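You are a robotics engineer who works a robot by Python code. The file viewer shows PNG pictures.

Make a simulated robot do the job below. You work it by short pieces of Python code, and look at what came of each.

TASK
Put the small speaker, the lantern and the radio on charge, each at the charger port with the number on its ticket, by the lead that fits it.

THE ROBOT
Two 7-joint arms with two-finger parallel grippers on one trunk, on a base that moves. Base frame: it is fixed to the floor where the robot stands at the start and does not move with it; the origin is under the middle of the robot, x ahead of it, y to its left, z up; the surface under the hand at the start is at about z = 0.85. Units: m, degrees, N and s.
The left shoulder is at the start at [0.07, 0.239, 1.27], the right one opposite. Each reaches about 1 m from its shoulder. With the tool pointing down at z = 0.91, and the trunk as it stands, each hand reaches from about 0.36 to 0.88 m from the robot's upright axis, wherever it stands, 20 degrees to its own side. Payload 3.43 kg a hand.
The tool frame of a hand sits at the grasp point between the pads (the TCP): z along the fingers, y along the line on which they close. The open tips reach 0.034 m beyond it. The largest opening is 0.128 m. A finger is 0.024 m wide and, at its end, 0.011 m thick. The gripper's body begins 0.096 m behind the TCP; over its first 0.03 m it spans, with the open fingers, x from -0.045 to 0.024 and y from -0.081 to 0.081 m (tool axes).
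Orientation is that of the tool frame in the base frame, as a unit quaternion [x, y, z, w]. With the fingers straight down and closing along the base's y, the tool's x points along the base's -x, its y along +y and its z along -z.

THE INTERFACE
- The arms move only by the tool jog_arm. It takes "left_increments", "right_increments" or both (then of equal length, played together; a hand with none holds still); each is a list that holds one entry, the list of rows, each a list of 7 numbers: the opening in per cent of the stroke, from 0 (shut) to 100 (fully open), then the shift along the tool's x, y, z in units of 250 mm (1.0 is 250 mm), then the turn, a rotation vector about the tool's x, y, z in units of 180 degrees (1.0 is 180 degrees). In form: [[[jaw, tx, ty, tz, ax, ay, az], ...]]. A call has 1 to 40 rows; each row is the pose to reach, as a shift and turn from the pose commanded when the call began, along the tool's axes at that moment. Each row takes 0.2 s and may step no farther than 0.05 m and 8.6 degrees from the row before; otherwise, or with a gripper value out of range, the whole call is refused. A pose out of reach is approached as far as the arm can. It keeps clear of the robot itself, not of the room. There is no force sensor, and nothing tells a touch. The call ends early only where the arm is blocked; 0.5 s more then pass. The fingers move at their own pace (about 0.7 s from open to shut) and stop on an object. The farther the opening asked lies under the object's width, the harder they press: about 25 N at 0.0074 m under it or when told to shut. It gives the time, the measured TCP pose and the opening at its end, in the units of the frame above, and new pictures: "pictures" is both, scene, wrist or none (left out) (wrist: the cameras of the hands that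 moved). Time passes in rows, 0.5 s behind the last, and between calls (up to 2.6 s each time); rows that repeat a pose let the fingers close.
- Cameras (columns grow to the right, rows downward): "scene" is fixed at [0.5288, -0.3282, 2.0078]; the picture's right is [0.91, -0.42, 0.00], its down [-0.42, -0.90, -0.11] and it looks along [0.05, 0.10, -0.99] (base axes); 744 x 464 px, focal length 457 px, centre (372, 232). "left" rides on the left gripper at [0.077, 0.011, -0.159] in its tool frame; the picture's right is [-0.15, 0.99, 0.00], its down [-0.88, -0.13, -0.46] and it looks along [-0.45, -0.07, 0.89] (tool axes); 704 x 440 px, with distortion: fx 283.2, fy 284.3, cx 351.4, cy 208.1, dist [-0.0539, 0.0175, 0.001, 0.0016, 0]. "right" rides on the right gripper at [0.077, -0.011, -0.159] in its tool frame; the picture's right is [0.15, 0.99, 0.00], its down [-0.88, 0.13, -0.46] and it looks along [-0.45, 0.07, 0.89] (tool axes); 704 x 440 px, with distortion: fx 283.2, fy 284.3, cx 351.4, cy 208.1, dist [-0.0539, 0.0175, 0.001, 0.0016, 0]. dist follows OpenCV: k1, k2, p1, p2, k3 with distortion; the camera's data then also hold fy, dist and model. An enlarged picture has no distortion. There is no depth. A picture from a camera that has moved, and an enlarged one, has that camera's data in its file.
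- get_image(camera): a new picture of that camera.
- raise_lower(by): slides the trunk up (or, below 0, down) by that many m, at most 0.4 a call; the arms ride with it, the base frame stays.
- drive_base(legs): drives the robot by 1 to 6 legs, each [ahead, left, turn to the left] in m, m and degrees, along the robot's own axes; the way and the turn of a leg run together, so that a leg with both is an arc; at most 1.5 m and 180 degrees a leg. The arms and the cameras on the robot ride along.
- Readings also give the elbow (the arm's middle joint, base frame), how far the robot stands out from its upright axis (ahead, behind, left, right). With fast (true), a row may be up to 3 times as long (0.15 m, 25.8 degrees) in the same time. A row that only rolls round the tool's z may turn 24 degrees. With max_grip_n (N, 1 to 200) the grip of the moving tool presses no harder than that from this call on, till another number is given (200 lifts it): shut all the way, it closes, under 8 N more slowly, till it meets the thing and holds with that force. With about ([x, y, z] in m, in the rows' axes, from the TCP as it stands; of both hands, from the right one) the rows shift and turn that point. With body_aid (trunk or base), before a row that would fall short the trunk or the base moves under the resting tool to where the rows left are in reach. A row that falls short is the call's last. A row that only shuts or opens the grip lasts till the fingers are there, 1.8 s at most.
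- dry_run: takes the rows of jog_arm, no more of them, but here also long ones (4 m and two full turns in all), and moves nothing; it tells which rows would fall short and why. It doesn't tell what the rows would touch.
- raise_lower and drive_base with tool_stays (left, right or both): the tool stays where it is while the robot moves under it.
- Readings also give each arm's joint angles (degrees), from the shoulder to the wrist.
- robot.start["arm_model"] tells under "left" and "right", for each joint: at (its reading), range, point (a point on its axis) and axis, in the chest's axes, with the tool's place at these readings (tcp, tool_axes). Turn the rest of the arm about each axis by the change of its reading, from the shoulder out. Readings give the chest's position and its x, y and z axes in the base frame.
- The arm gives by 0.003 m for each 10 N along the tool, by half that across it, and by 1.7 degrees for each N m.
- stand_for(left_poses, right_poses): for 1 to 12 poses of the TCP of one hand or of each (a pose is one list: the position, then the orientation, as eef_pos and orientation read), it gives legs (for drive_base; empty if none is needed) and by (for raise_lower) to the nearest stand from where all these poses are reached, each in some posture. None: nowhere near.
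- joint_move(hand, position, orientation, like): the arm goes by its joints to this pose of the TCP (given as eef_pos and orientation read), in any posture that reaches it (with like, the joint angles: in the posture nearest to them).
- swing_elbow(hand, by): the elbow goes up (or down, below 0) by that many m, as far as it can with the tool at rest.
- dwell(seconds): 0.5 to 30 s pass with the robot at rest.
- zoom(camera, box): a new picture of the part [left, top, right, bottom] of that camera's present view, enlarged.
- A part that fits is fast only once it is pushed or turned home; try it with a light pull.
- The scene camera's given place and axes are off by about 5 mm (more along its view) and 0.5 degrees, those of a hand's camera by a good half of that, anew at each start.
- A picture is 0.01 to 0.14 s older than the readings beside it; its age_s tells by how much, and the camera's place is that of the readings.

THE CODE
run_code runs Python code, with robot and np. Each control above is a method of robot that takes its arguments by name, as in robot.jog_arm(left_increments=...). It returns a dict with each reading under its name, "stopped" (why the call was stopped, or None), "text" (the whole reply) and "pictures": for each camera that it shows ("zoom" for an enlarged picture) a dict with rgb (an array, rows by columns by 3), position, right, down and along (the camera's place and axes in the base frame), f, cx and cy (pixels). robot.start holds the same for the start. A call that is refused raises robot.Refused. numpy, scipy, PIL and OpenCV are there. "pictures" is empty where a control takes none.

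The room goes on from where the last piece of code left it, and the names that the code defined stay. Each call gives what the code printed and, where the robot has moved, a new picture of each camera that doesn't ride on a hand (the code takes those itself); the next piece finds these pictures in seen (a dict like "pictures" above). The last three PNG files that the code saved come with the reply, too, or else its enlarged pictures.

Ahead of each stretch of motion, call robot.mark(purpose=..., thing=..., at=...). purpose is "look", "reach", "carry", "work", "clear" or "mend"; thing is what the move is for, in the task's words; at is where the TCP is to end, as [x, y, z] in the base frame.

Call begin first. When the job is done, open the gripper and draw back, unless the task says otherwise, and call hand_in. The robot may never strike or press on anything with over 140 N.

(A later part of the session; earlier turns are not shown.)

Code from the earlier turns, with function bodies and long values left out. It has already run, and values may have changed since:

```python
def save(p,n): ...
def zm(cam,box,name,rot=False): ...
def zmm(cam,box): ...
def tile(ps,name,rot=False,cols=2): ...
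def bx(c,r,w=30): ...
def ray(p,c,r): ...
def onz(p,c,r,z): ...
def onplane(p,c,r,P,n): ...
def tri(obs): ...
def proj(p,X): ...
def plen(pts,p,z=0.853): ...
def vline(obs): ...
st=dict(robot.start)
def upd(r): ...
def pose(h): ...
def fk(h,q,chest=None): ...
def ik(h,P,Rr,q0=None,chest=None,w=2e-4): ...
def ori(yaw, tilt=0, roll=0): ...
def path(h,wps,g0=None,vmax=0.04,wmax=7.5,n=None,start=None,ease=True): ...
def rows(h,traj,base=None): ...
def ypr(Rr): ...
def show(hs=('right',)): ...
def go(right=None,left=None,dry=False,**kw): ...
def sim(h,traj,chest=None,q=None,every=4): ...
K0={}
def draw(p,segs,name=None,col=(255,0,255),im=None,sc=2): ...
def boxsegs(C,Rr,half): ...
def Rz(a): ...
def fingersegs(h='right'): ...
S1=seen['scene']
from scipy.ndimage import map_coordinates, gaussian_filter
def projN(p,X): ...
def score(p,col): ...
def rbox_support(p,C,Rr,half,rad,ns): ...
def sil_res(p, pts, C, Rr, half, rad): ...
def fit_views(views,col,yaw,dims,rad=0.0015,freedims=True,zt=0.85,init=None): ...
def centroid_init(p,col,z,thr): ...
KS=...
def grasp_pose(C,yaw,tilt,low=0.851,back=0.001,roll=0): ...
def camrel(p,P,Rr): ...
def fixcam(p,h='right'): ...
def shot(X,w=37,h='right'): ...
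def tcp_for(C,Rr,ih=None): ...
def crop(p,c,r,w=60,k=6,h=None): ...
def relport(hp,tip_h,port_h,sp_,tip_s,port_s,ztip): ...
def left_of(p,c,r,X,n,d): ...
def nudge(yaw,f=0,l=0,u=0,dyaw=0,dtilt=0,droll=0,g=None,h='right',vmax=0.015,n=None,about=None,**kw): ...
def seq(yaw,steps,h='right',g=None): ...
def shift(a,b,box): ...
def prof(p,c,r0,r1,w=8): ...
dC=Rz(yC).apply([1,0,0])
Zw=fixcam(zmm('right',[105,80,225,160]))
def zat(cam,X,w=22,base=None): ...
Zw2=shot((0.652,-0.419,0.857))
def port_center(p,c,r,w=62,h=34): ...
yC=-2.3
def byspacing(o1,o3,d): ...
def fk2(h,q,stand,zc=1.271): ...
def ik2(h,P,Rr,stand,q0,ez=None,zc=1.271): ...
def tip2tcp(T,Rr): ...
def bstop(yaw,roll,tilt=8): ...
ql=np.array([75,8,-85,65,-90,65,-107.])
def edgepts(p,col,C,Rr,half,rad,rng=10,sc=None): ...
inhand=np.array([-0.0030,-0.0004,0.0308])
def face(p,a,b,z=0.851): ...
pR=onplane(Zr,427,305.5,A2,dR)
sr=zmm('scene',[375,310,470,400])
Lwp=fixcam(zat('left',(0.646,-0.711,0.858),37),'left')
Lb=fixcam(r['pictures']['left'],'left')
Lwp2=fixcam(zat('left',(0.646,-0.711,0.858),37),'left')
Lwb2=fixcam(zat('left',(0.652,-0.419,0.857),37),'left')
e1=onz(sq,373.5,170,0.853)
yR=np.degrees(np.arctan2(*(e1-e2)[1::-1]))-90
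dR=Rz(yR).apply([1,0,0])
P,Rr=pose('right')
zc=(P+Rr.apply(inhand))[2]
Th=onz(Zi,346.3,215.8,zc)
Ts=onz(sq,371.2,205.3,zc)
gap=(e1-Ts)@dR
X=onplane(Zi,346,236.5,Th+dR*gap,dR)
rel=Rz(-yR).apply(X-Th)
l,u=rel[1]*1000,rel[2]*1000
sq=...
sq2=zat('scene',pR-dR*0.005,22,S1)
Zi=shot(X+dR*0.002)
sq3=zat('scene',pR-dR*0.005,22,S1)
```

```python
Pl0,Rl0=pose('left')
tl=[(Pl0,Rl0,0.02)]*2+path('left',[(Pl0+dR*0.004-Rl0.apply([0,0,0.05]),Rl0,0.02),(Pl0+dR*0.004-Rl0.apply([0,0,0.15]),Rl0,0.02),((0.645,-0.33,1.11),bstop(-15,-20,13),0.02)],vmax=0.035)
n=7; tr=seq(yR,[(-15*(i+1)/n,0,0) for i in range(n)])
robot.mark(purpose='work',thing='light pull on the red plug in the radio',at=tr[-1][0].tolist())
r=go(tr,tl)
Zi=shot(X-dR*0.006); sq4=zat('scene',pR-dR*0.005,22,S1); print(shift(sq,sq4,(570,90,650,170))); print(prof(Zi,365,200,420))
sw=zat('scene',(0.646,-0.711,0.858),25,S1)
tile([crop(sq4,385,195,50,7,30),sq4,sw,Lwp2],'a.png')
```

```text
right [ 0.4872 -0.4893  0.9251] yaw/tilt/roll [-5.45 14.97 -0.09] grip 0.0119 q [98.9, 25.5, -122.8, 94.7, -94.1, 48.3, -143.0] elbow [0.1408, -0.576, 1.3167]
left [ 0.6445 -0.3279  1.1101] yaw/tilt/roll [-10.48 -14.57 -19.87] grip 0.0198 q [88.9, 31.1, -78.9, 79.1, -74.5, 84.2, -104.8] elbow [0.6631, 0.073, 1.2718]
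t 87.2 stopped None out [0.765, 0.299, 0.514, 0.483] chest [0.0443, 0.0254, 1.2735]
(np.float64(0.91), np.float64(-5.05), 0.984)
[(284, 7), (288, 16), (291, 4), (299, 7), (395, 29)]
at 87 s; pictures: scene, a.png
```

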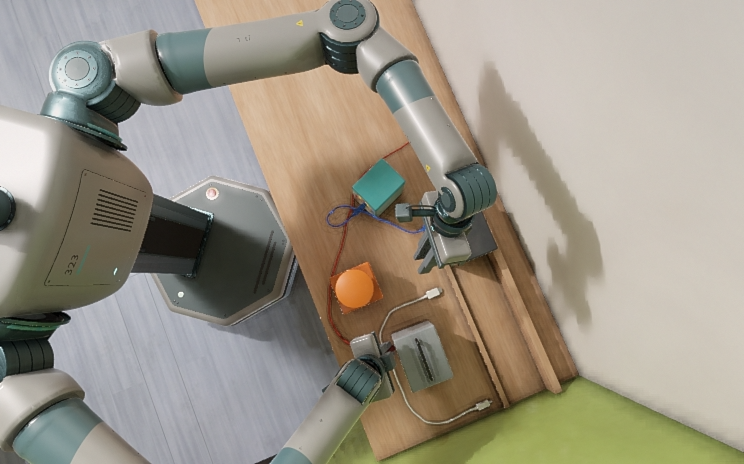

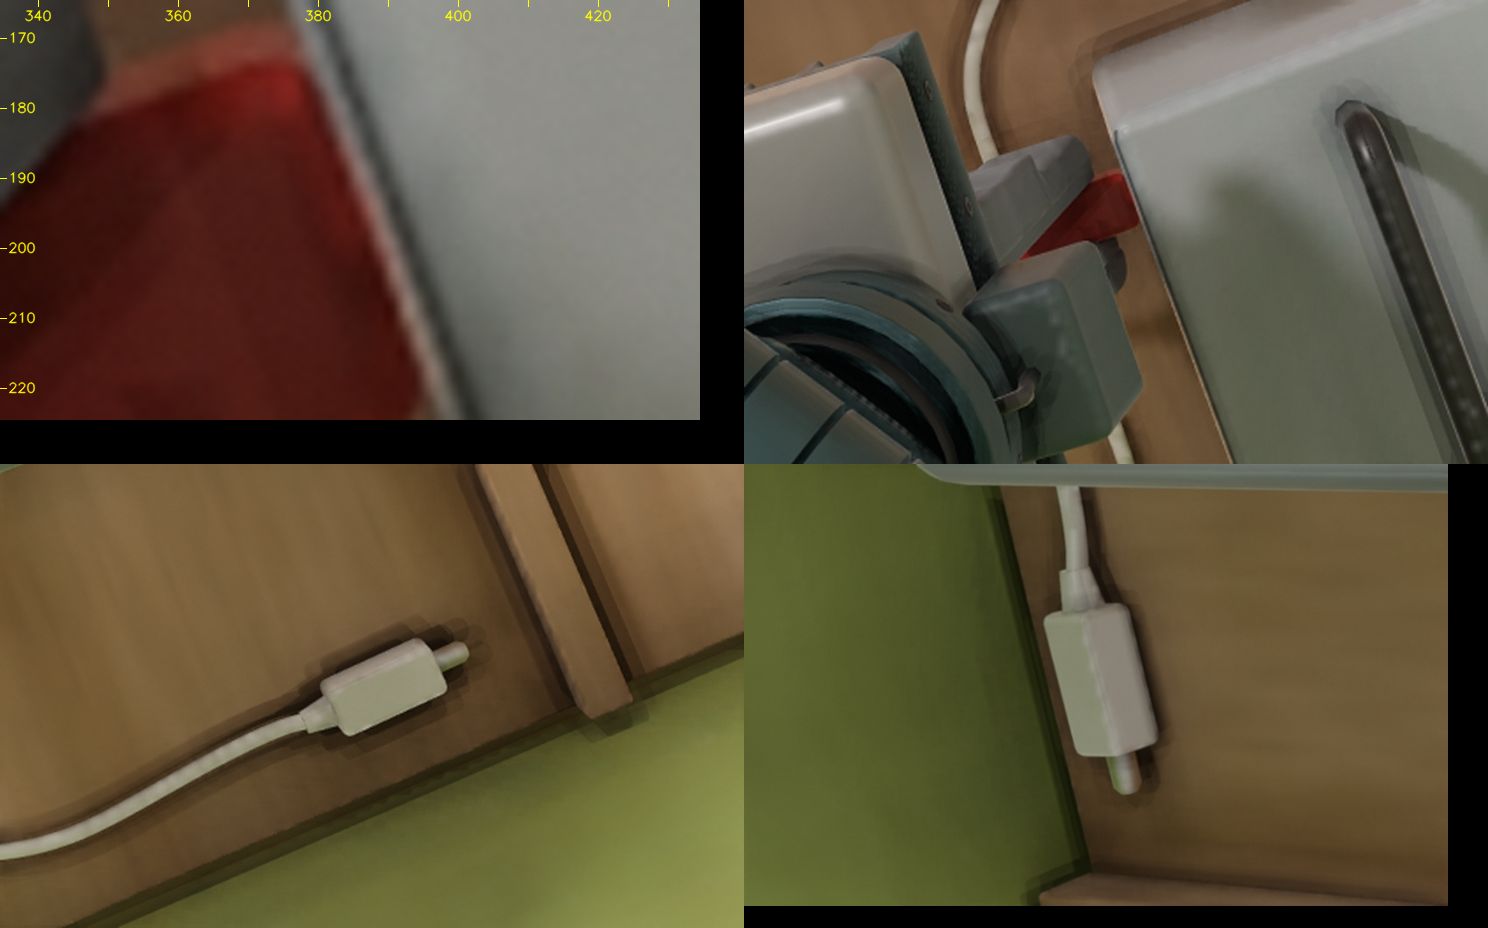

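```python
def score(p,col):
    im=p['rgb'].astype(float)+8; R_,G_,B_=im[...,0],im[...,1],im[...,2]; s=R_+G_+B_
    if col=='blue': v=(B_-R_)/s
    elif col=='red': v=(R_-G_)/s
    elif col=='white': v=(B_-R_)/s+s/2000
    return gaussian_filter(v,0.8)
vs=[sw,Lwp2,K0['r_wp'],Lwp]
f=fit_views(vs,'white',-1,(0.03,0.013,0.013),zt=0.8505,init=(0.646,-0.709)); print(f)
tile([dict(rgb=draw(p,boxsegs(c,Rz(y),f[1]/2000),sc=1)) for p,(c,y) in zip(vs,f[0])],'a.png')
print('table edge',onz(sw,90,923-464,0.8505),onz(sw,578,706-464,0.8505),onz(Lwp2,1005-744,500-464,0.8505),onz(Lwp2,1091-744,868-464,0.8505))
print('radio BR',onz(sr,527,351,0.961))
print('handle',tri([(Lb,143,77),(sr,415,371)]),tri([(Lb,283,38),(sr,343,172)]), 'radio BL top',tri([(Lb,357,167),(sr,432,84)]),'BR',tri([(Lb,190,167),(sr,527,351)]))
```

```text
([(array([ 0.6498, -0.7106,  0.8565]), np.float64(-1.182449056419433)), (array([ 0.6442, -0.7139,  0.8565]), np.float64(-1.2491136136713572)), (array([ 0.6474, -0.7158,  0.8565]), np.float64(-0.8530889288778732)), (array([ 0.6454, -0.7151,  0.8565]), np.float64(-1.440923935149925))], array([29.999 , 12.8443, 11.9198]), np.float64(0.22050993153581544))
table edge [ 0.5542 -0.734   0.8505] [ 0.6948 -0.7386  0.8505] [ 0.6062 -0.7371  0.8505] [ 0.6884 -0.7416  0.8505]
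radio BR [ 0.6028 -0.5955  0.961 ]
handle (array([ 0.5525, -0.5758,  0.9862]), [2.3, 2.3]) (array([ 0.5604, -0.488 ,  0.9869]), [2.6, 2.6]) radio BL top (array([ 0.611 , -0.4758,  0.9644]), [3.5, 3.5]) BR (array([ 0.6   , -0.5955,  0.9604]), [2.8, 2.8])
at 87 s; pictures: a.png
```

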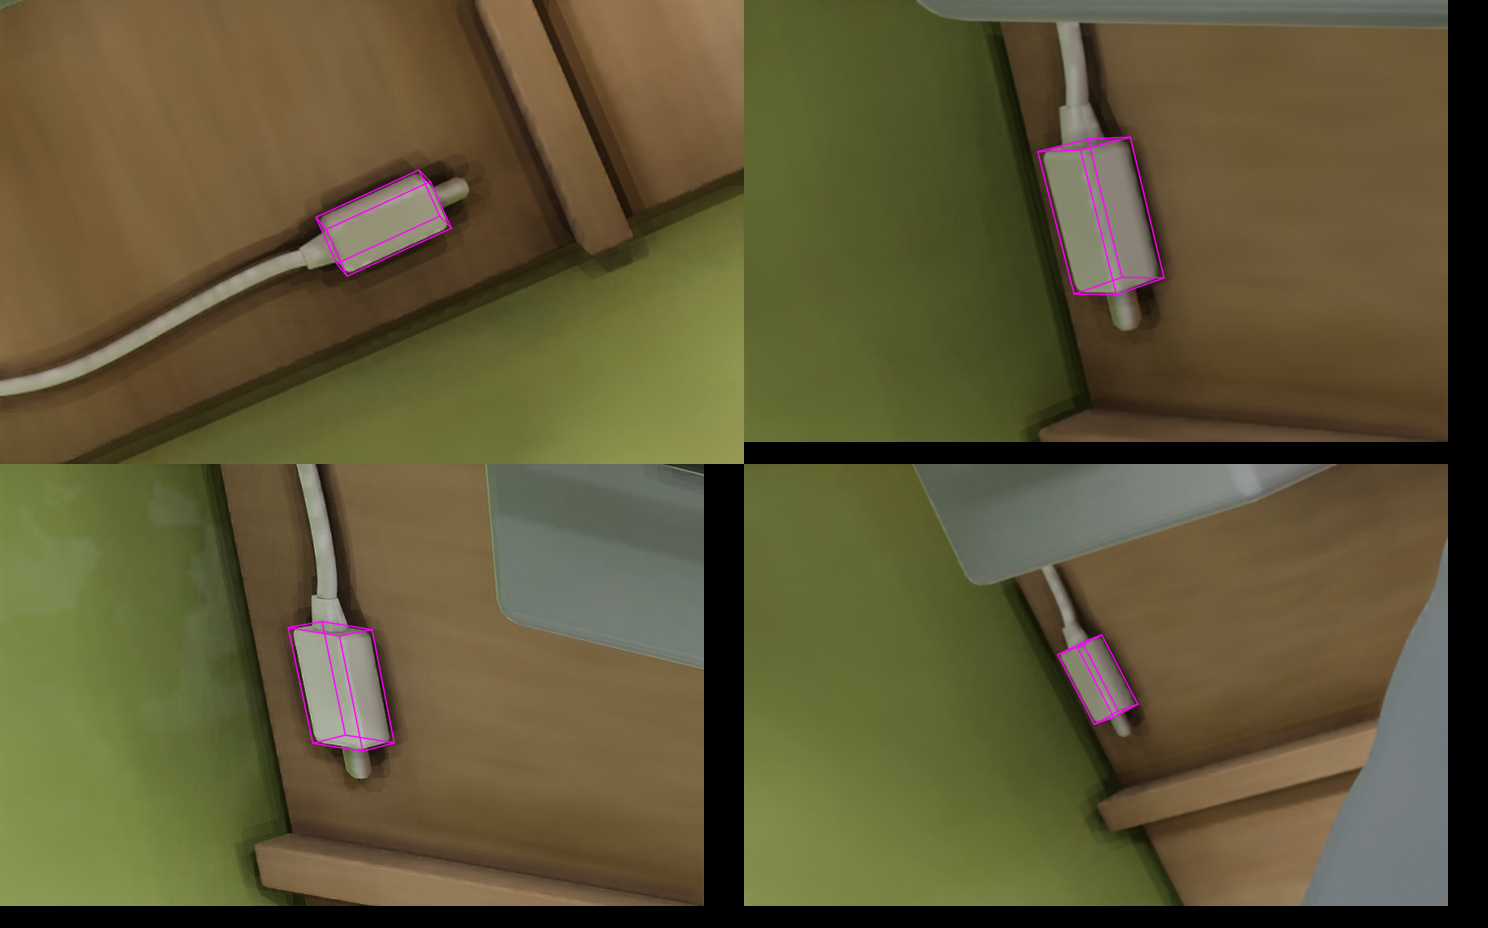

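```python
Crb=onz(S1,419,133,0.856)+[-0.003,-0.004,0]; print(Crb)
TK=[('right','white big',(0.652,-0.419,0.855),ori(-2,14)),('right','white high',(0.68,-0.36,1.07),ori(0,14)),('right','port3',(0.715,-0.347,0.895),ori(-2,14)),('right','white pin',(0.60,-0.675,0.855),ori(-33,14)),
('right','lantern pre',(0.385,-0.324,0.895),ori(-2,14)),('right','red big',(Crb[0],Crb[1],0.855),ori(10,14)),
('left','lantern back',(0.555,-0.33,0.895),bstop(-2,-15,15)),('left','lantern back2',(0.555,-0.33,0.895),bstop(-2,0,20))]
qr=np.array(st['right_joint angles'])
for stand in [(0.05,0.02,-18),(0.05,0.02,-14)]:
    print('STAND',stand)
    for h,n,T,Rr in TK:
        for ez in((1.38,1.25) if h=='right' else (1.25,)):
            q,e,pts=ik2(h,tip2tcp(T,Rr),Rr,stand,qr if h=='right' else ql,ez); print('  ',h,n,ez,q.round(0),round(e,3),'elbow',pts[3].round(2))
vs=[KS['wb'],Lwb2,Zw2,Zw]
f=fit_views(vs,'white',-2,(0.03,0.018,0.0115),zt=0.8505,init=(0.651,-0.419)); print(f)
tile([dict(rgb=draw(p,boxsegs(c,Rz(y),f[1]/2000),sc=1)) for p,(c,y) in zip(vs,f[0])],'a.png')
```

```text
[ 0.7987 -0.033   0.856 ]
STAND (0.05, 0.02, -18)
   right white big 1.38 [ 106.   24. -147.   89.  -80.   31. -139.] 0.0 elbow [ 0.36 -0.5   1.36]
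   right white big 1.25 [  88.   37. -112.   89. -101.   56. -139.] 0.0 elbow [ 0.31 -0.56  1.25]
   right white high 1.38 [ 108.   32. -110.   90.  -83.   69. -141.] 0.0 elbow [ 0.33 -0.53  1.38]
   right white high 1.25 [  85.   32.  -73.   90. -103.   93. -143.] 0.0 elbow [ 0.34 -0.54  1.25]
   right port3 1.38 [ 108.   13. -147.   80.  -65.   34. -144.] 0.0 elbow [ 0.41 -0.43  1.38]
   right port3 1.25 [  88.   27. -105.   80.  -98.   63. -139.] 0.0 elbow [ 0.37 -0.51  1.25]
   right white pin 1.38 [ 102.   40. -147.   69.  -68.   38. -146.] 0.0 elbow [ 0.28 -0.58  1.32]
   right white pin 1.25 [  88.   49. -114.   69.  -91.   54. -141.] 0.0 elbow [ 0.24 -0.61  1.25]
   right lantern pre 1.38 [ 112.   39. -147.  143. -134.   53.  -81.] 0.0 elbow [ 0.28 -0.57  1.38]
   right lantern pre 1.25 [  88.   54. -114.  143. -126.   73.  -99.] 0.0 elbow [ 0.21 -0.63  1.25]
   right red big 1.38 [  95.  -23. -147.   45.  -45.   44. -155.] 0.0 elbow [ 0.47 -0.18  1.28]
   right red big 1.25 [  90.  -17. -128.   45.  -69.   52. -149.] 0.0 elbow [ 0.47 -0.21  1.25]
   left lantern back 1.25 [  88.   -1. -109.   70.  -66.   58.  -99.] 0.0 elbow [0.58 0.06 1.25]
   left lantern back2 1.25 [  89.  -15. -117.   45.  -51.   77. -113.] 0.0 elbow [ 0.53 -0.03  1.25]
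STAND (0.05, 0.02, -14)
   right white big 1.38 [ 107.   31. -147.   92.  -86.   32. -135.] 0.0 elbow [ 0.37 -0.51  1.36]
   right white big 1.25 [  88.   43. -112.   92. -103.   56. -137.] 0.0 elbow [ 0.32 -0.57  1.25]
   right white high 1.38 [ 109.   38. -111.   94.  -84.   69. -139.] 0.0 elbow [ 0.33 -0.54  1.38]
   right white high 1.25 [  85.   38.  -73.   94. -102.   93. -141.] 0.0 elbow [ 0.35 -0.55  1.25]
   right port3 1.38 [ 109.   19. -147.   85.  -71.   34. -139.] 0.0 elbow [ 0.42 -0.44  1.38]
   right port3 1.25 [  88.   33. -105.   85. -100.   63. -136.] 0.0 elbow [ 0.38 -0.52  1.25]
   right white pin 1.38 [ 104.   47. -147.   73.  -73.   39. -142.] 0.0 elbow [ 0.28 -0.6   1.32]
   right white pin 1.25 [  88.   56. -113.   73.  -93.   55. -140.] 0.0 elbow [ 0.24 -0.62  1.25]
   right lantern pre 1.38 [ 112.   46. -147.  144. -132.   54.  -84.] 0.014 elbow [ 0.28 -0.59  1.36]
   right lantern pre 1.25 [  88.   59. -114.  144. -125.   73. -100.] 0.014 elbow [ 0.21 -0.63  1.25]
   right red big 1.38 [  97.  -17. -147.   52.  -48.   41. -150.] 0.0 elbow [ 0.49 -0.19  1.3 ]
   right red big 1.25 [  89.  -10. -122.   52.  -79.   53. -142.] 0.0 elbow [ 0.49 -0.23  1.25]
   left lantern back 1.25 [  88.   -7. -110.   65.  -63.   59. -103.] 0.0 elbow [0.56 0.05 1.25]
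   left lantern back2 1.25 [  88.  -23. -122.   35.  -46.   80. -118.] 0.0 elbow [ 0.5  -0.04  1.24]
([(array([ 0.6555, -0.4163,  0.8561]), np.float64(-0.9816327090030466)), (array([ 0.6499, -0.4185,  0.8561]), np.float64(-1.1216740511054812)), (array([ 0.654 , -0.4201,  0.8561]), np.float64(-0.955370609899434)), (array([ 0.6534, -0.419 ,  0.8561]), np.float64(-1.1565796217460327))], array([30.0463, 18.0961, 11.1434]), np.float64(0.22118871057472234))
at 87 s; pictures: a.png
```

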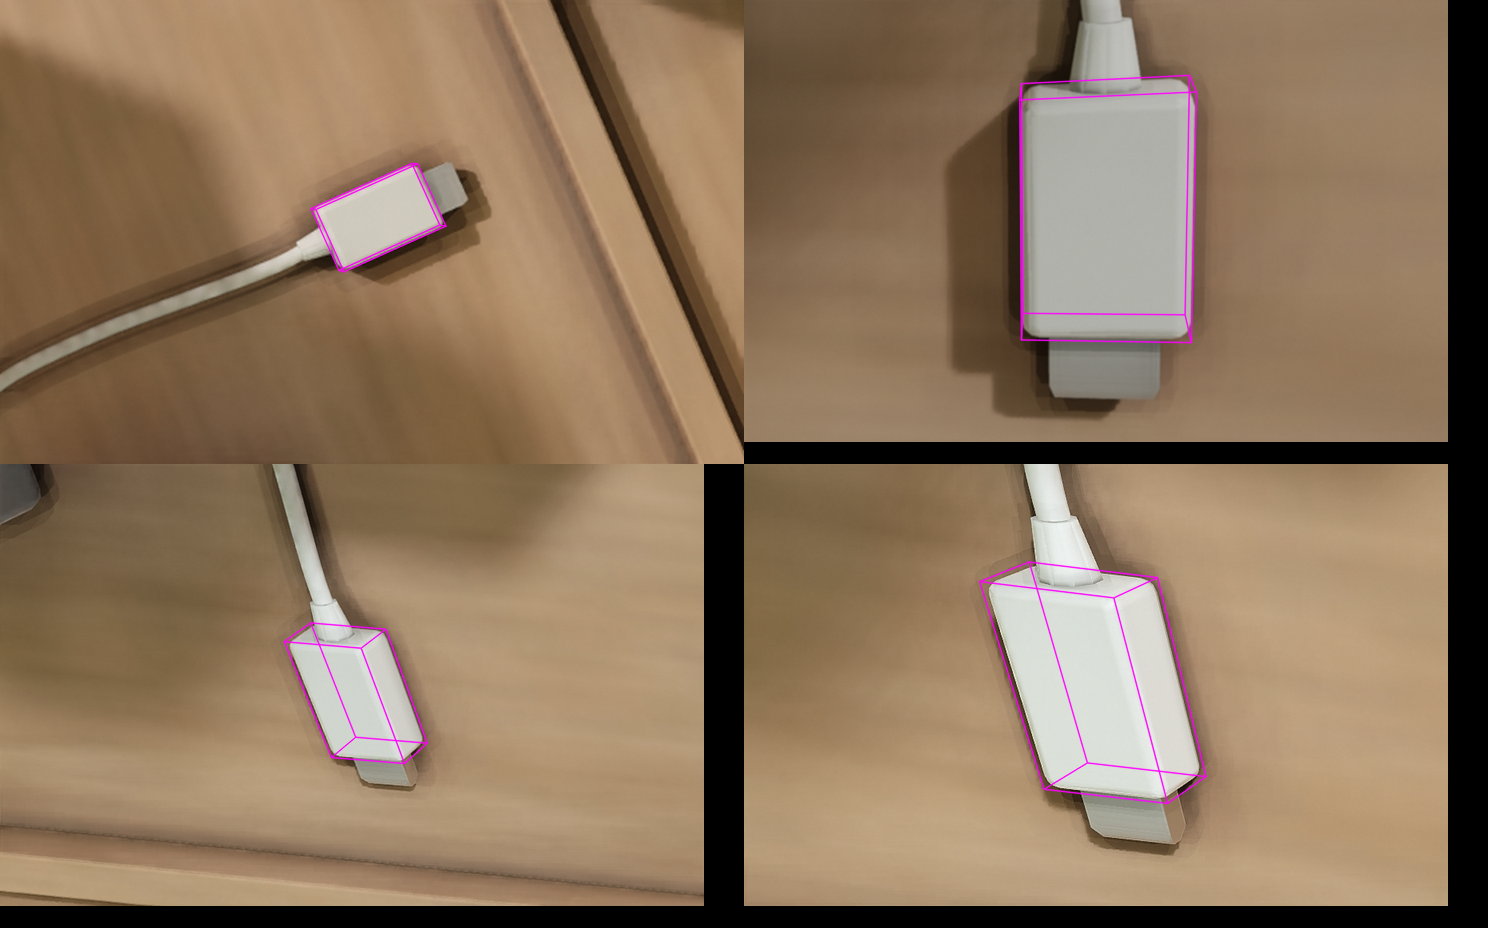

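```python
P,Rr=pose('right'); ax=Rr.apply([0,0,1])
tr=[(P,Rr,0.022),(P,Rr,0.022)]+path('right',[(P-ax*0.04,Rr,0.026),((0.447,-0.535,1.06),ori(-18,14),0.032)],g0=0.022,vmax=0.035)
sim('right',tr[2:],every=2)
robot.mark(purpose='clear',thing='red plug in the radio',at=[0.447,-0.535,1.06])
r=go(tr); sq5=zat('scene',pR-dR*0.02,22,S1); save(sq5,'a.png')
```

```text
0 [ 0.485 -0.489  0.933] [  99.   26. -122.   94.  -93.   49. -144.] 0.0 elbow [ 0.141 -0.576  1.319]
2 [ 0.472 -0.49   0.982] [ 104.   28. -121.   99.  -90.   52. -142.] 0.0 elbow [ 0.122 -0.581  1.353]
4 [ 0.455 -0.515  1.035] [ 109.   31. -121.  100.  -86.   57. -139.] 0.0 elbow [ 0.095 -0.585  1.384]
6 [ 0.447 -0.535  1.06 ] [ 111.   33. -120.   99.  -84.   59. -140.] 0.0 elbow [ 0.079 -0.587  1.395]
right [ 0.4451 -0.5359  1.0595] yaw/tilt/roll [-17.64  13.86  -0.18] grip 0.032 q [112.7, 32.9, -120.9, 99.5, -83.2, 59.0, -139.3] elbow [0.0755, -0.5834, 1.3987]
t 90.2 stopped None out [0.765, 0.299, 0.514, 0.533] chest [0.044, 0.0256, 1.2706]
at 90 s; pictures: scene, a.png
```

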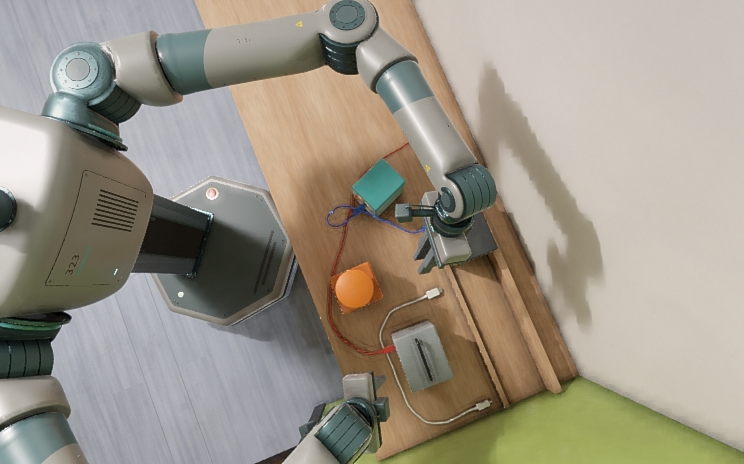

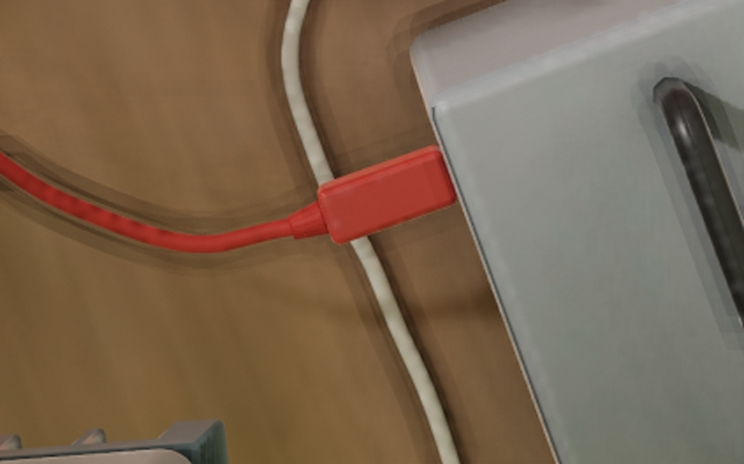

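```python
Cwb=np.array([0.6532,-0.4195,0.8562]); ywb=-1.1
Pg,Rg=grasp_pose(Cwb,ywb,14,low=0.8495,back=0.0015); Ph=Pg-Rg.apply([0,0,0.045])
robot.mark(purpose='reach',thing='big plug of the white lead',at=Pg.tolist())
r=upd(robot.drive_base(legs=[[0.0,0.0,20]])); show(('right','left')); print(st['robot x, y, heading'])
Rc=fixcam(robot.get_image(camera='right')['pictures']['right']); save(Rc,'b.png')
tr=path('right',[((0.618,-0.41,0.985),Rg,0.032),(Ph,Rg,0.032)],vmax=0.03)
sim('right',tr,every=2)
```

```text
right [ 0.6144 -0.3631  1.0597] yaw/tilt/roll [ 2.32 13.9   0.06] grip 0.032 q [112.7, 32.9, -120.9, 99.5, -83.2, 59.1, -139.4] elbow [0.284, -0.5346, 1.4]
left [ 0.7297 -0.1009  1.1103] yaw/tilt/roll [  9.7  -14.66 -19.61] grip 0.0198 q [89.1, 31.0, -78.8, 79.0, -74.4, 84.3, -104.7] elbow [0.6108, 0.2869, 1.2692]
t 91.8 stopped None out [0.764, 0.299, 0.512, 0.534] chest [0.0443, 0.026, 1.2699]
[0.038, 0.0296, -19.7]
0 [ 0.614 -0.369  1.054] [ 112.   33. -121.   98.  -83.   59. -141.] 0.0 elbow [ 0.285 -0.539  1.392]
2 [ 0.616 -0.4    1.011] [ 108.   35. -123.   96.  -86.   55. -141.] 0.0 elbow [ 0.283 -0.549  1.366]
4 [ 0.623 -0.416  0.958] [ 103.   34. -125.   92.  -89.   52. -141.] 0.0 elbow [ 0.293 -0.549  1.334]
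6 [ 0.633 -0.419  0.929] [ 100.   33. -125.   89.  -90.   50. -142.] 0.0 elbow [ 0.304 -0.544  1.315]
at 92 s; pictures: scene, b.png
```

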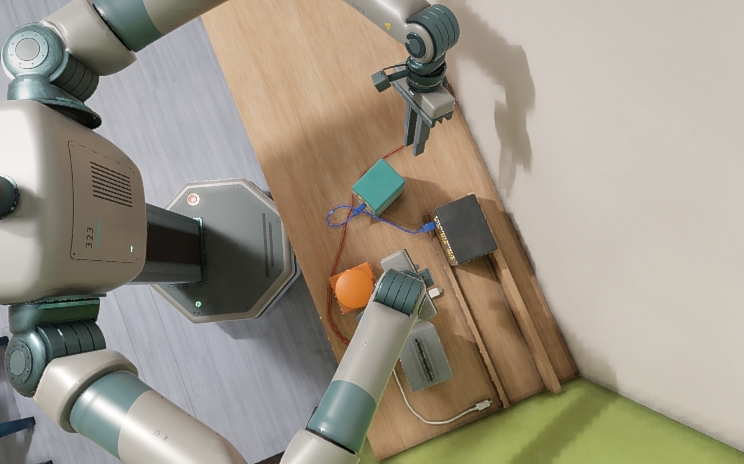

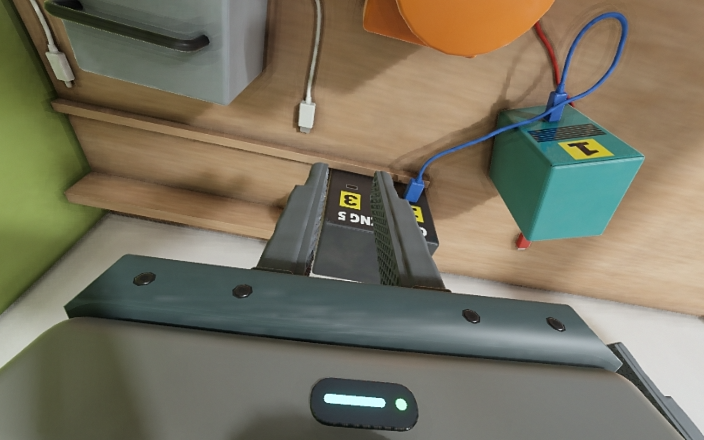

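```python
Zb=shot(Cwb); f=fit_views([Zb],'white',ywb,(0.030,0.018,0.0113),freedims=False,init=Cwb,zt=0.8505); print(f)
Zwp=shot((0.646,-0.7145,0.8565))
Cwb=(Cwb+f[0][0][0])/2
Pg,Rg=grasp_pose(Cwb,ywb,14,low=0.8500,back=0.0015); Ph=Pg-Rg.apply([0,0,0.045])
tr=path('right',[((0.620,-0.412,0.985),Rg,0.032),(Ph,Rg,0.031),(Pg,Rg,0.029)],vmax=0.022)
r=go(tr); print(Pg)
Zc=shot(Cwb); f=fit_views([Zc],'white',ywb,(0.030,0.018,0.0113),freedims=False,init=Cwb,zt=0.8505); print(f)
im=draw(Zc,boxsegs(f[0][0][0],Rz(f[0][0][1]),f[1]/2000),'a.png',sc=2)
```

```text
([(array([ 0.6523, -0.4203,  0.8561]), np.float64(-1.0950121675581435))], array([30.    , 17.9999, 11.3   ]), np.float64(0.21217059253098114))
right [ 0.6436 -0.4193  0.8876] yaw/tilt/roll [-1.05 13.9  -0.1 ] grip 0.0296 q [95.8, 30.7, -125.2, 85.1, -91.4, 47.0, -142.2] elbow [0.3148, -0.5328, 1.2878]
t 95.8 stopped None out [0.764, 0.299, 0.514, 0.524] chest [0.0447, 0.0258, 1.2718]
[ 0.643  -0.4197  0.8859]
([(array([ 0.6524, -0.4199,  0.8562]), np.float64(-0.9719874296081843))], array([30.0001, 18.0018, 11.3002]), np.float64(0.3926728683732108))
at 96 s; pictures: scene, a.png
```

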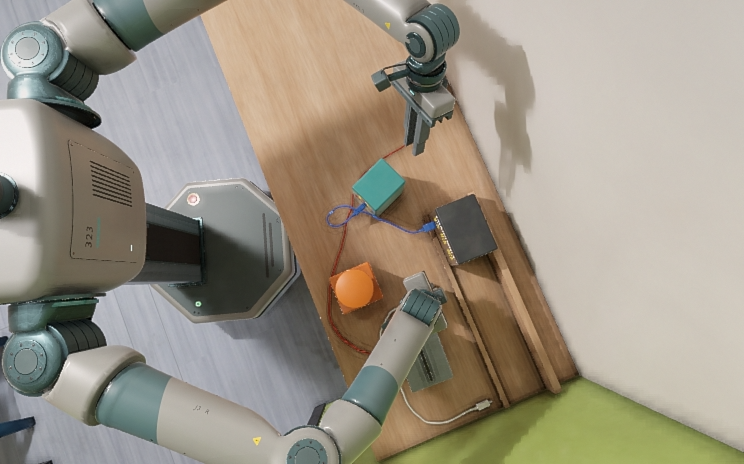

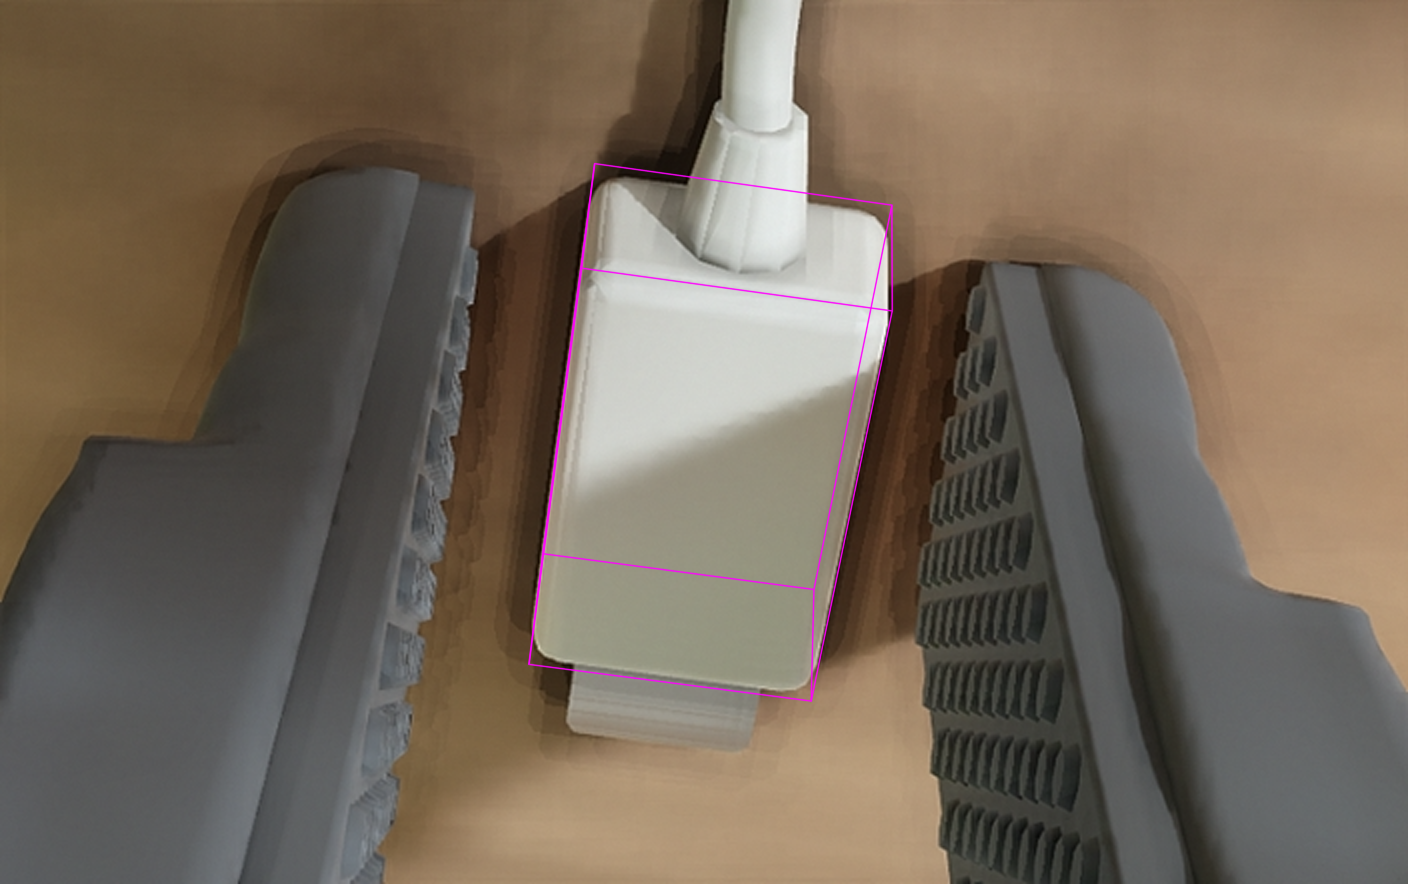

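```python
P,Rr=pose('right'); P2=P+Rz(ywb).apply([-0.0008,0,-0.002])
r=go([(P2,Rr,0.024),(P2,Rr,0.0)]); G4=pose('right')
Zd=shot(Cwb); f=fit_views([Zd],'white',ywb,(0.030,0.018,0.0113),freedims=False,init=Cwb,zt=0.8505); print(f)
im=draw(Zd,boxsegs(f[0][0][0],Rz(f[0][0][1]),f[1]/2000),'a.png',sc=2)
print(G4[1].inv().apply(f[0][0][0]-G4[0]))
```

```text
right [ 0.6433 -0.418   0.8858] yaw/tilt/roll [-1.05 13.9  -0.1 ] grip 0.017 q [95.7, 30.7, -125.2, 85.1, -91.5, 46.9, -142.1] elbow [0.3148, -0.5328, 1.2878]
t 96.5 stopped None out [0.764, 0.299, 0.514, 0.524] chest [0.0444, 0.0259, 1.2718]
([(array([ 0.652 , -0.4193,  0.8562]), np.float64(-1.363930134958749))], array([30.0001, 18.    , 11.3001]), np.float64(0.5016474844749155))
[-0.0014 -0.0011  0.0309]
at 97 s; pictures: scene, a.png
```

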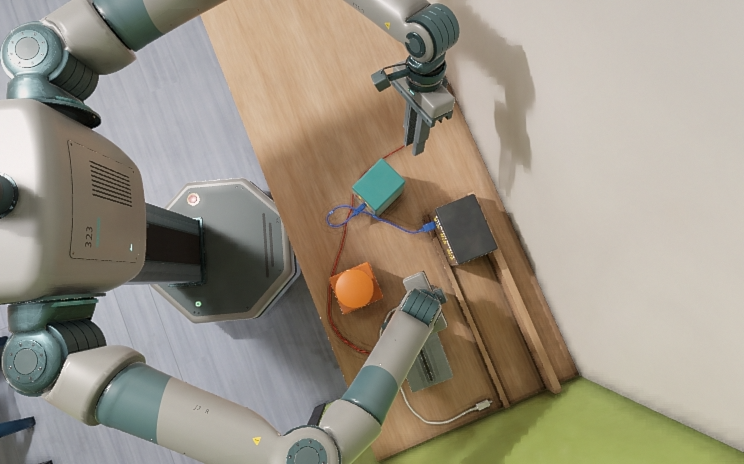

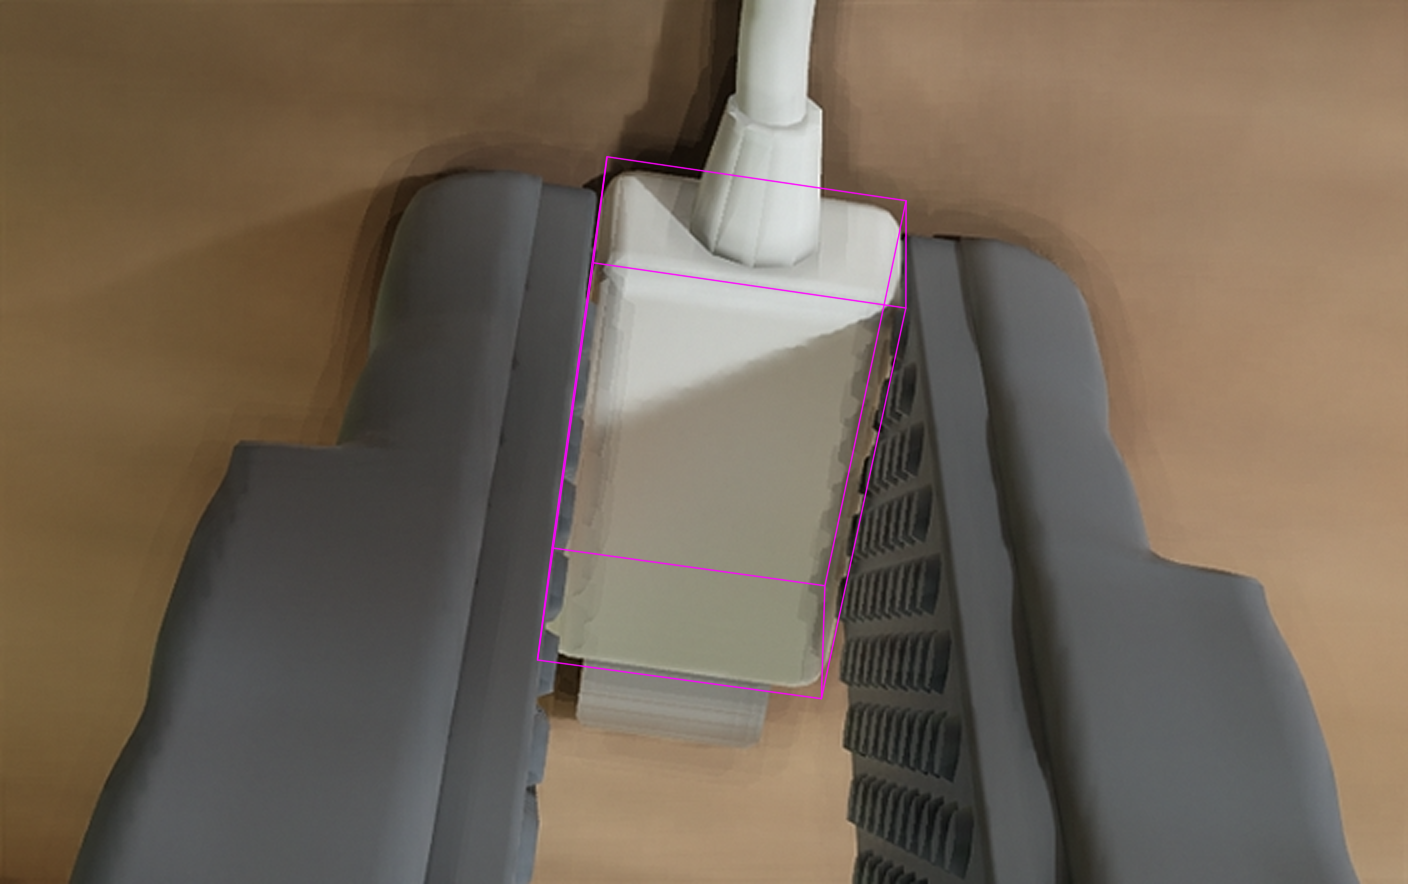

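```python
inhand=np.array([-0.0018,-0.0006,0.0315]); Zd_w=Zd
P,Rr=pose('right')
robot.mark(purpose='carry',thing='big plug of the white lead, drawing the lead off the wall, to charger port 3',at=[0.671,-0.346,0.924])
tr=path('right',[(P+[0.002,0.002,0.03],Rr,0),((0.672,-0.36,1.06),ori(0,14),0)],vmax=0.02)
r=go(tr,pictures='wrist'); save(r['pictures']['right'],'b.png')
sw2=zmm('scene',[380,335,520,440]); save(sw2,'a.png')
```

```text
right [ 0.6724 -0.361   1.0582] yaw/tilt/roll [-0.13 13.78 -0.1 ] grip 0.017 q [108.8, 27.3, -118.1, 87.2, -80.5, 61.0, -143.3] elbow [0.3204, -0.5109, 1.383]
t 99.4 stopped None out [0.764, 0.299, 0.514, 0.496] chest [0.0443, 0.0273, 1.2698]
at 99 s; pictures: scene, b.png, a.png
```

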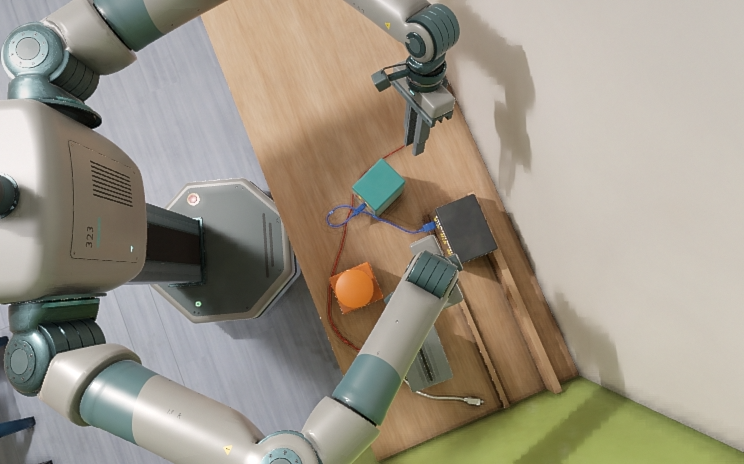

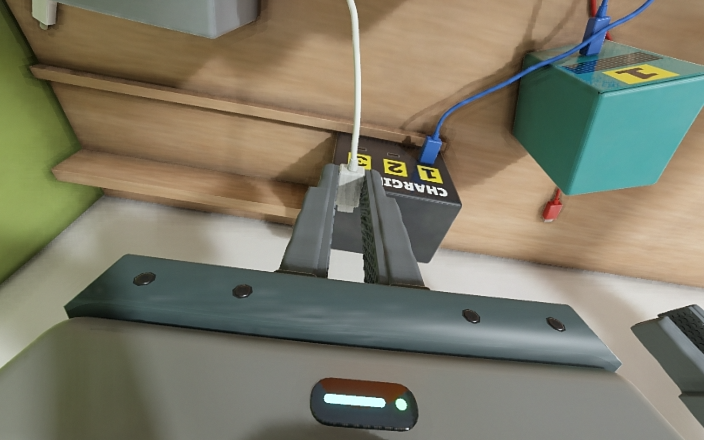

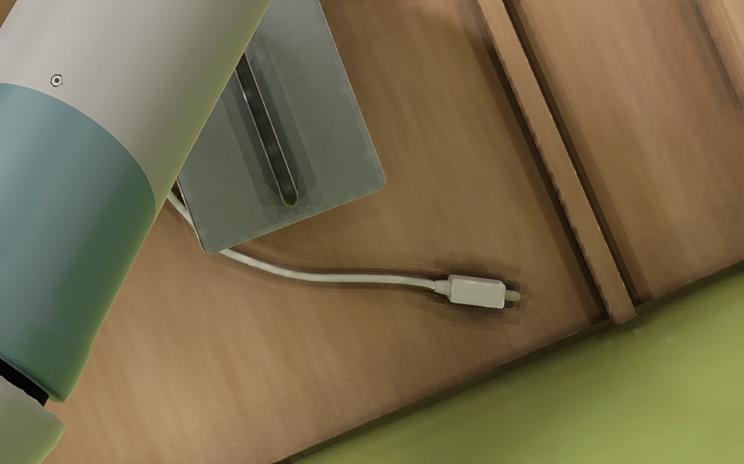

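```python
WOFF=np.array([-0.0035,-0.004,0])
def pinpose(c,r,y0):
    X0=onz(S1,c,r,0.8565); k=zat('scene',X0,25,S1)
    f=fit_views([k],'white',y0,(0.030,0.0128,0.012),freedims=False,init=X0,zt=0.8505); draw(k,boxsegs(f[0][0][0],Rz(f[0][0][1]),f[1]/2000),'a.png',sc=1)
    return f[0][0][0]+WOFF,f[0][0][1]
def wall_y(x): return -0.7405-0.0385*(x-0.646)
def clear(C,yaw,tilt,roll=0):
    Pg,Rg=grasp_pose(C,yaw,tilt,low=0.8505,back=0.0015,roll=roll)
    pts=np.array([[x,y,z] for x in np.linspace(-0.024,0.024,5) for y in np.linspace(-0.065,0.065,27) for z in(-0.096,-0.11,-0.13)]+[[x,y,-0.159+z] for x in(0.055,0.1) for y in(-0.035,0.012) for z in(0.008,-0.03)])
    W=Pg+Rg.apply(pts); hx=np.linspace(0,1,20)[:,None]*np.array([0.009,0.092,0])+np.array([0.5515,-0.582,0.987])
    dh=np.linalg.norm(W[:,None]-hx[None],axis=2).min()-0.005
    over=(W[:,1]>-0.600)&(W[:,0]>0.50)&(W[:,0]<0.615)
    return dict(wall=round((W[:,1]-wall_y(W[:,0])).min(),4),handle=round(dh,4),top=round(W[over,2].min()-0.963,4) if over.any() else None)
Cwp,ywp=pinpose(473,401,-31); print(Cwp,ywp,clear(Cwp,ywp,14))
u=np.array([-0.80,0.60,0])
for d in(0.01,0.02,0.03,0.04,0.05,0.06): print(d,Cwp+u*d,clear(Cwp+u*d,ywp-d*100,14))
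```

```text
[ 0.6294 -0.6962  0.8565] -31.745998598310713 {'wall': np.float64(-0.0081), 'handle': np.float64(0.047), 'top': None}
0.01 [ 0.6214 -0.6902  0.8565] {'wall': np.float64(-0.0017), 'handle': np.float64(0.0483), 'top': None}
0.02 [ 0.6134 -0.6842  0.8565] {'wall': np.float64(0.0047), 'handle': np.float64(0.043), 'top': np.float64(0.0107)}
0.03 [ 0.6054 -0.6782  0.8565] {'wall': np.float64(0.0111), 'handle': np.float64(0.0345), 'top': np.float64(0.0107)}
0.04 [ 0.5974 -0.6722  0.8565] {'wall': np.float64(0.0176), 'handle': np.float64(0.0253), 'top': np.float64(0.0107)}
0.05 [ 0.5894 -0.6662  0.8565] {'wall': np.float64(0.024), 'handle': np.float64(0.0161), 'top': np.float64(0.0107)}
0.06 [ 0.5814 -0.6602  0.8565] {'wall': np.float64(0.0305), 'handle': np.float64(0.0069), 'top': np.float64(0.0107)}
at 99 s; pictures: a.png
```

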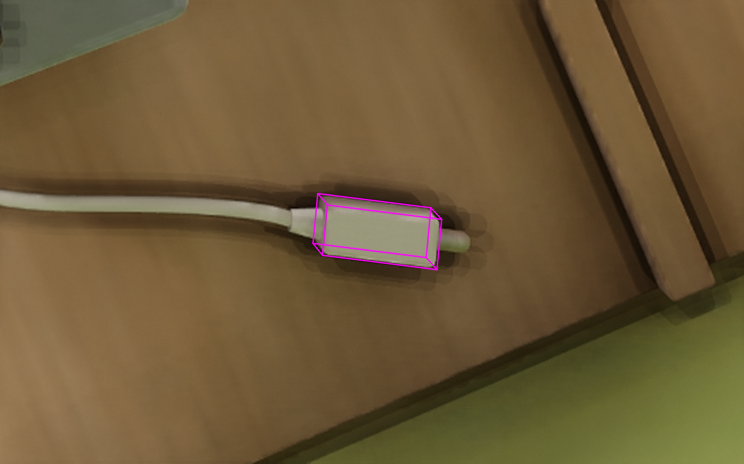

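```python
P,Rr=pose('right')
r=go(path('right',[(P+np.array([0.024,0.02,0.033]),Rr,0)],vmax=0.015))
c=proj(S1,Cwp-WOFF+np.array([-0.035,0.024,0])); sw2=zmm('scene',[380,335,520,440]); save(sw2,'b.png')
Cwp,ywp=pinpose(*c,-32); print(Cwp,ywp,clear(Cwp,ywp,14))
Zch4=shot((0.722,-0.325,0.90))
```

```text
right [ 0.6949 -0.3398  1.0909] yaw/tilt/roll [-0.13 13.78 -0.1 ] grip 0.017 q [110.5, 23.3, -116.7, 82.1, -76.6, 63.8, -145.3] elbow [0.3373, -0.4851, 1.3979]
t 101.0 stopped None out [0.767, 0.299, 0.514, 0.468] chest [0.0446, 0.0256, 1.2698]
[ 0.5964 -0.6681  0.8565] -36.1218290609846 {'wall': np.float64(0.0219), 'handle': np.float64(0.0225), 'top': np.float64(0.0107)}
at 101 s; pictures: scene, b.png, a.png
```

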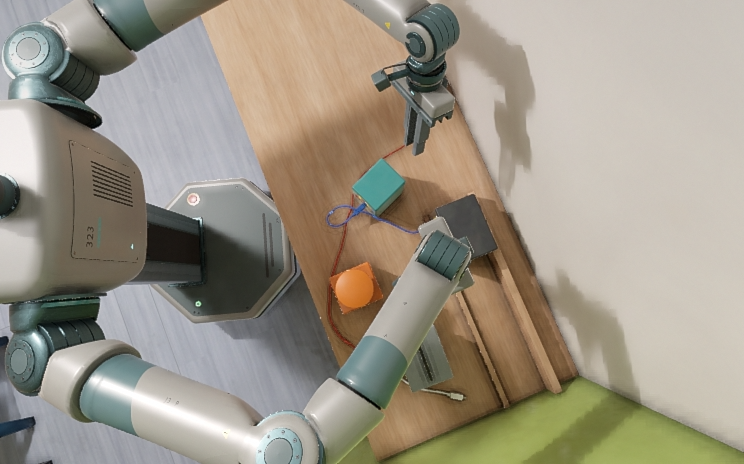

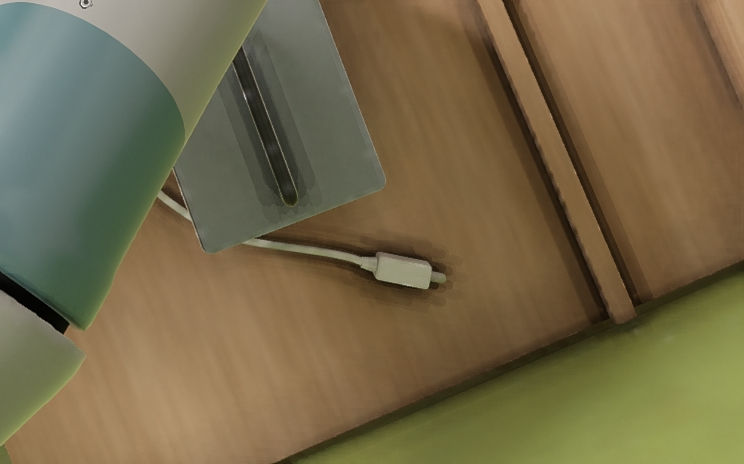

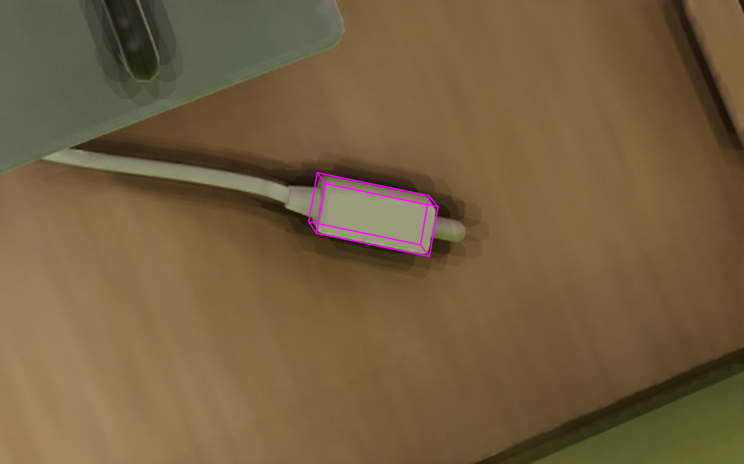

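```python
port={1:np.array([0.725,-0.2675,0.8955]),2:np.array([0.7234,-0.3075,0.8955]),3:np.array([0.7218,-0.3474,0.8955])}
Rt=ori(yC+0.1,13.9); Ppre=tcp_for(port[3]-dC*(0.024+0.014),Rt); print(Ppre)
tr=path('right',[(Ppre+[-0.002,0,0.08],Rt,0),(Ppre,Rt,0)],vmax=0.028)
r=go(tr,pictures='wrist'); R10=fixcam(r['pictures']['right']); save(R10,'b.png')
Ze=shot(port[3]-dC*0.006); Ze2=shot(port[2]); tile([Ze,Ze2,crop(Ze,354,270,70,5),crop(Ze,360,175,70,5)],'a.png')
```

```text
[ 0.6745 -0.3449  0.9256]
right [ 0.6743 -0.3465  0.9267] yaw/tilt/roll [-1.95 14.36  0.13] grip 0.0168 q [99.1, 23.4, -123.7, 85.2, -89.5, 50.3, -134.9] elbow [0.3514, -0.4926, 1.3149]
t 103.6 stopped None out [0.764, 0.299, 0.514, 0.471] chest [0.0447, 0.0256, 1.2694]
at 104 s; pictures: scene, b.png, a.png
```

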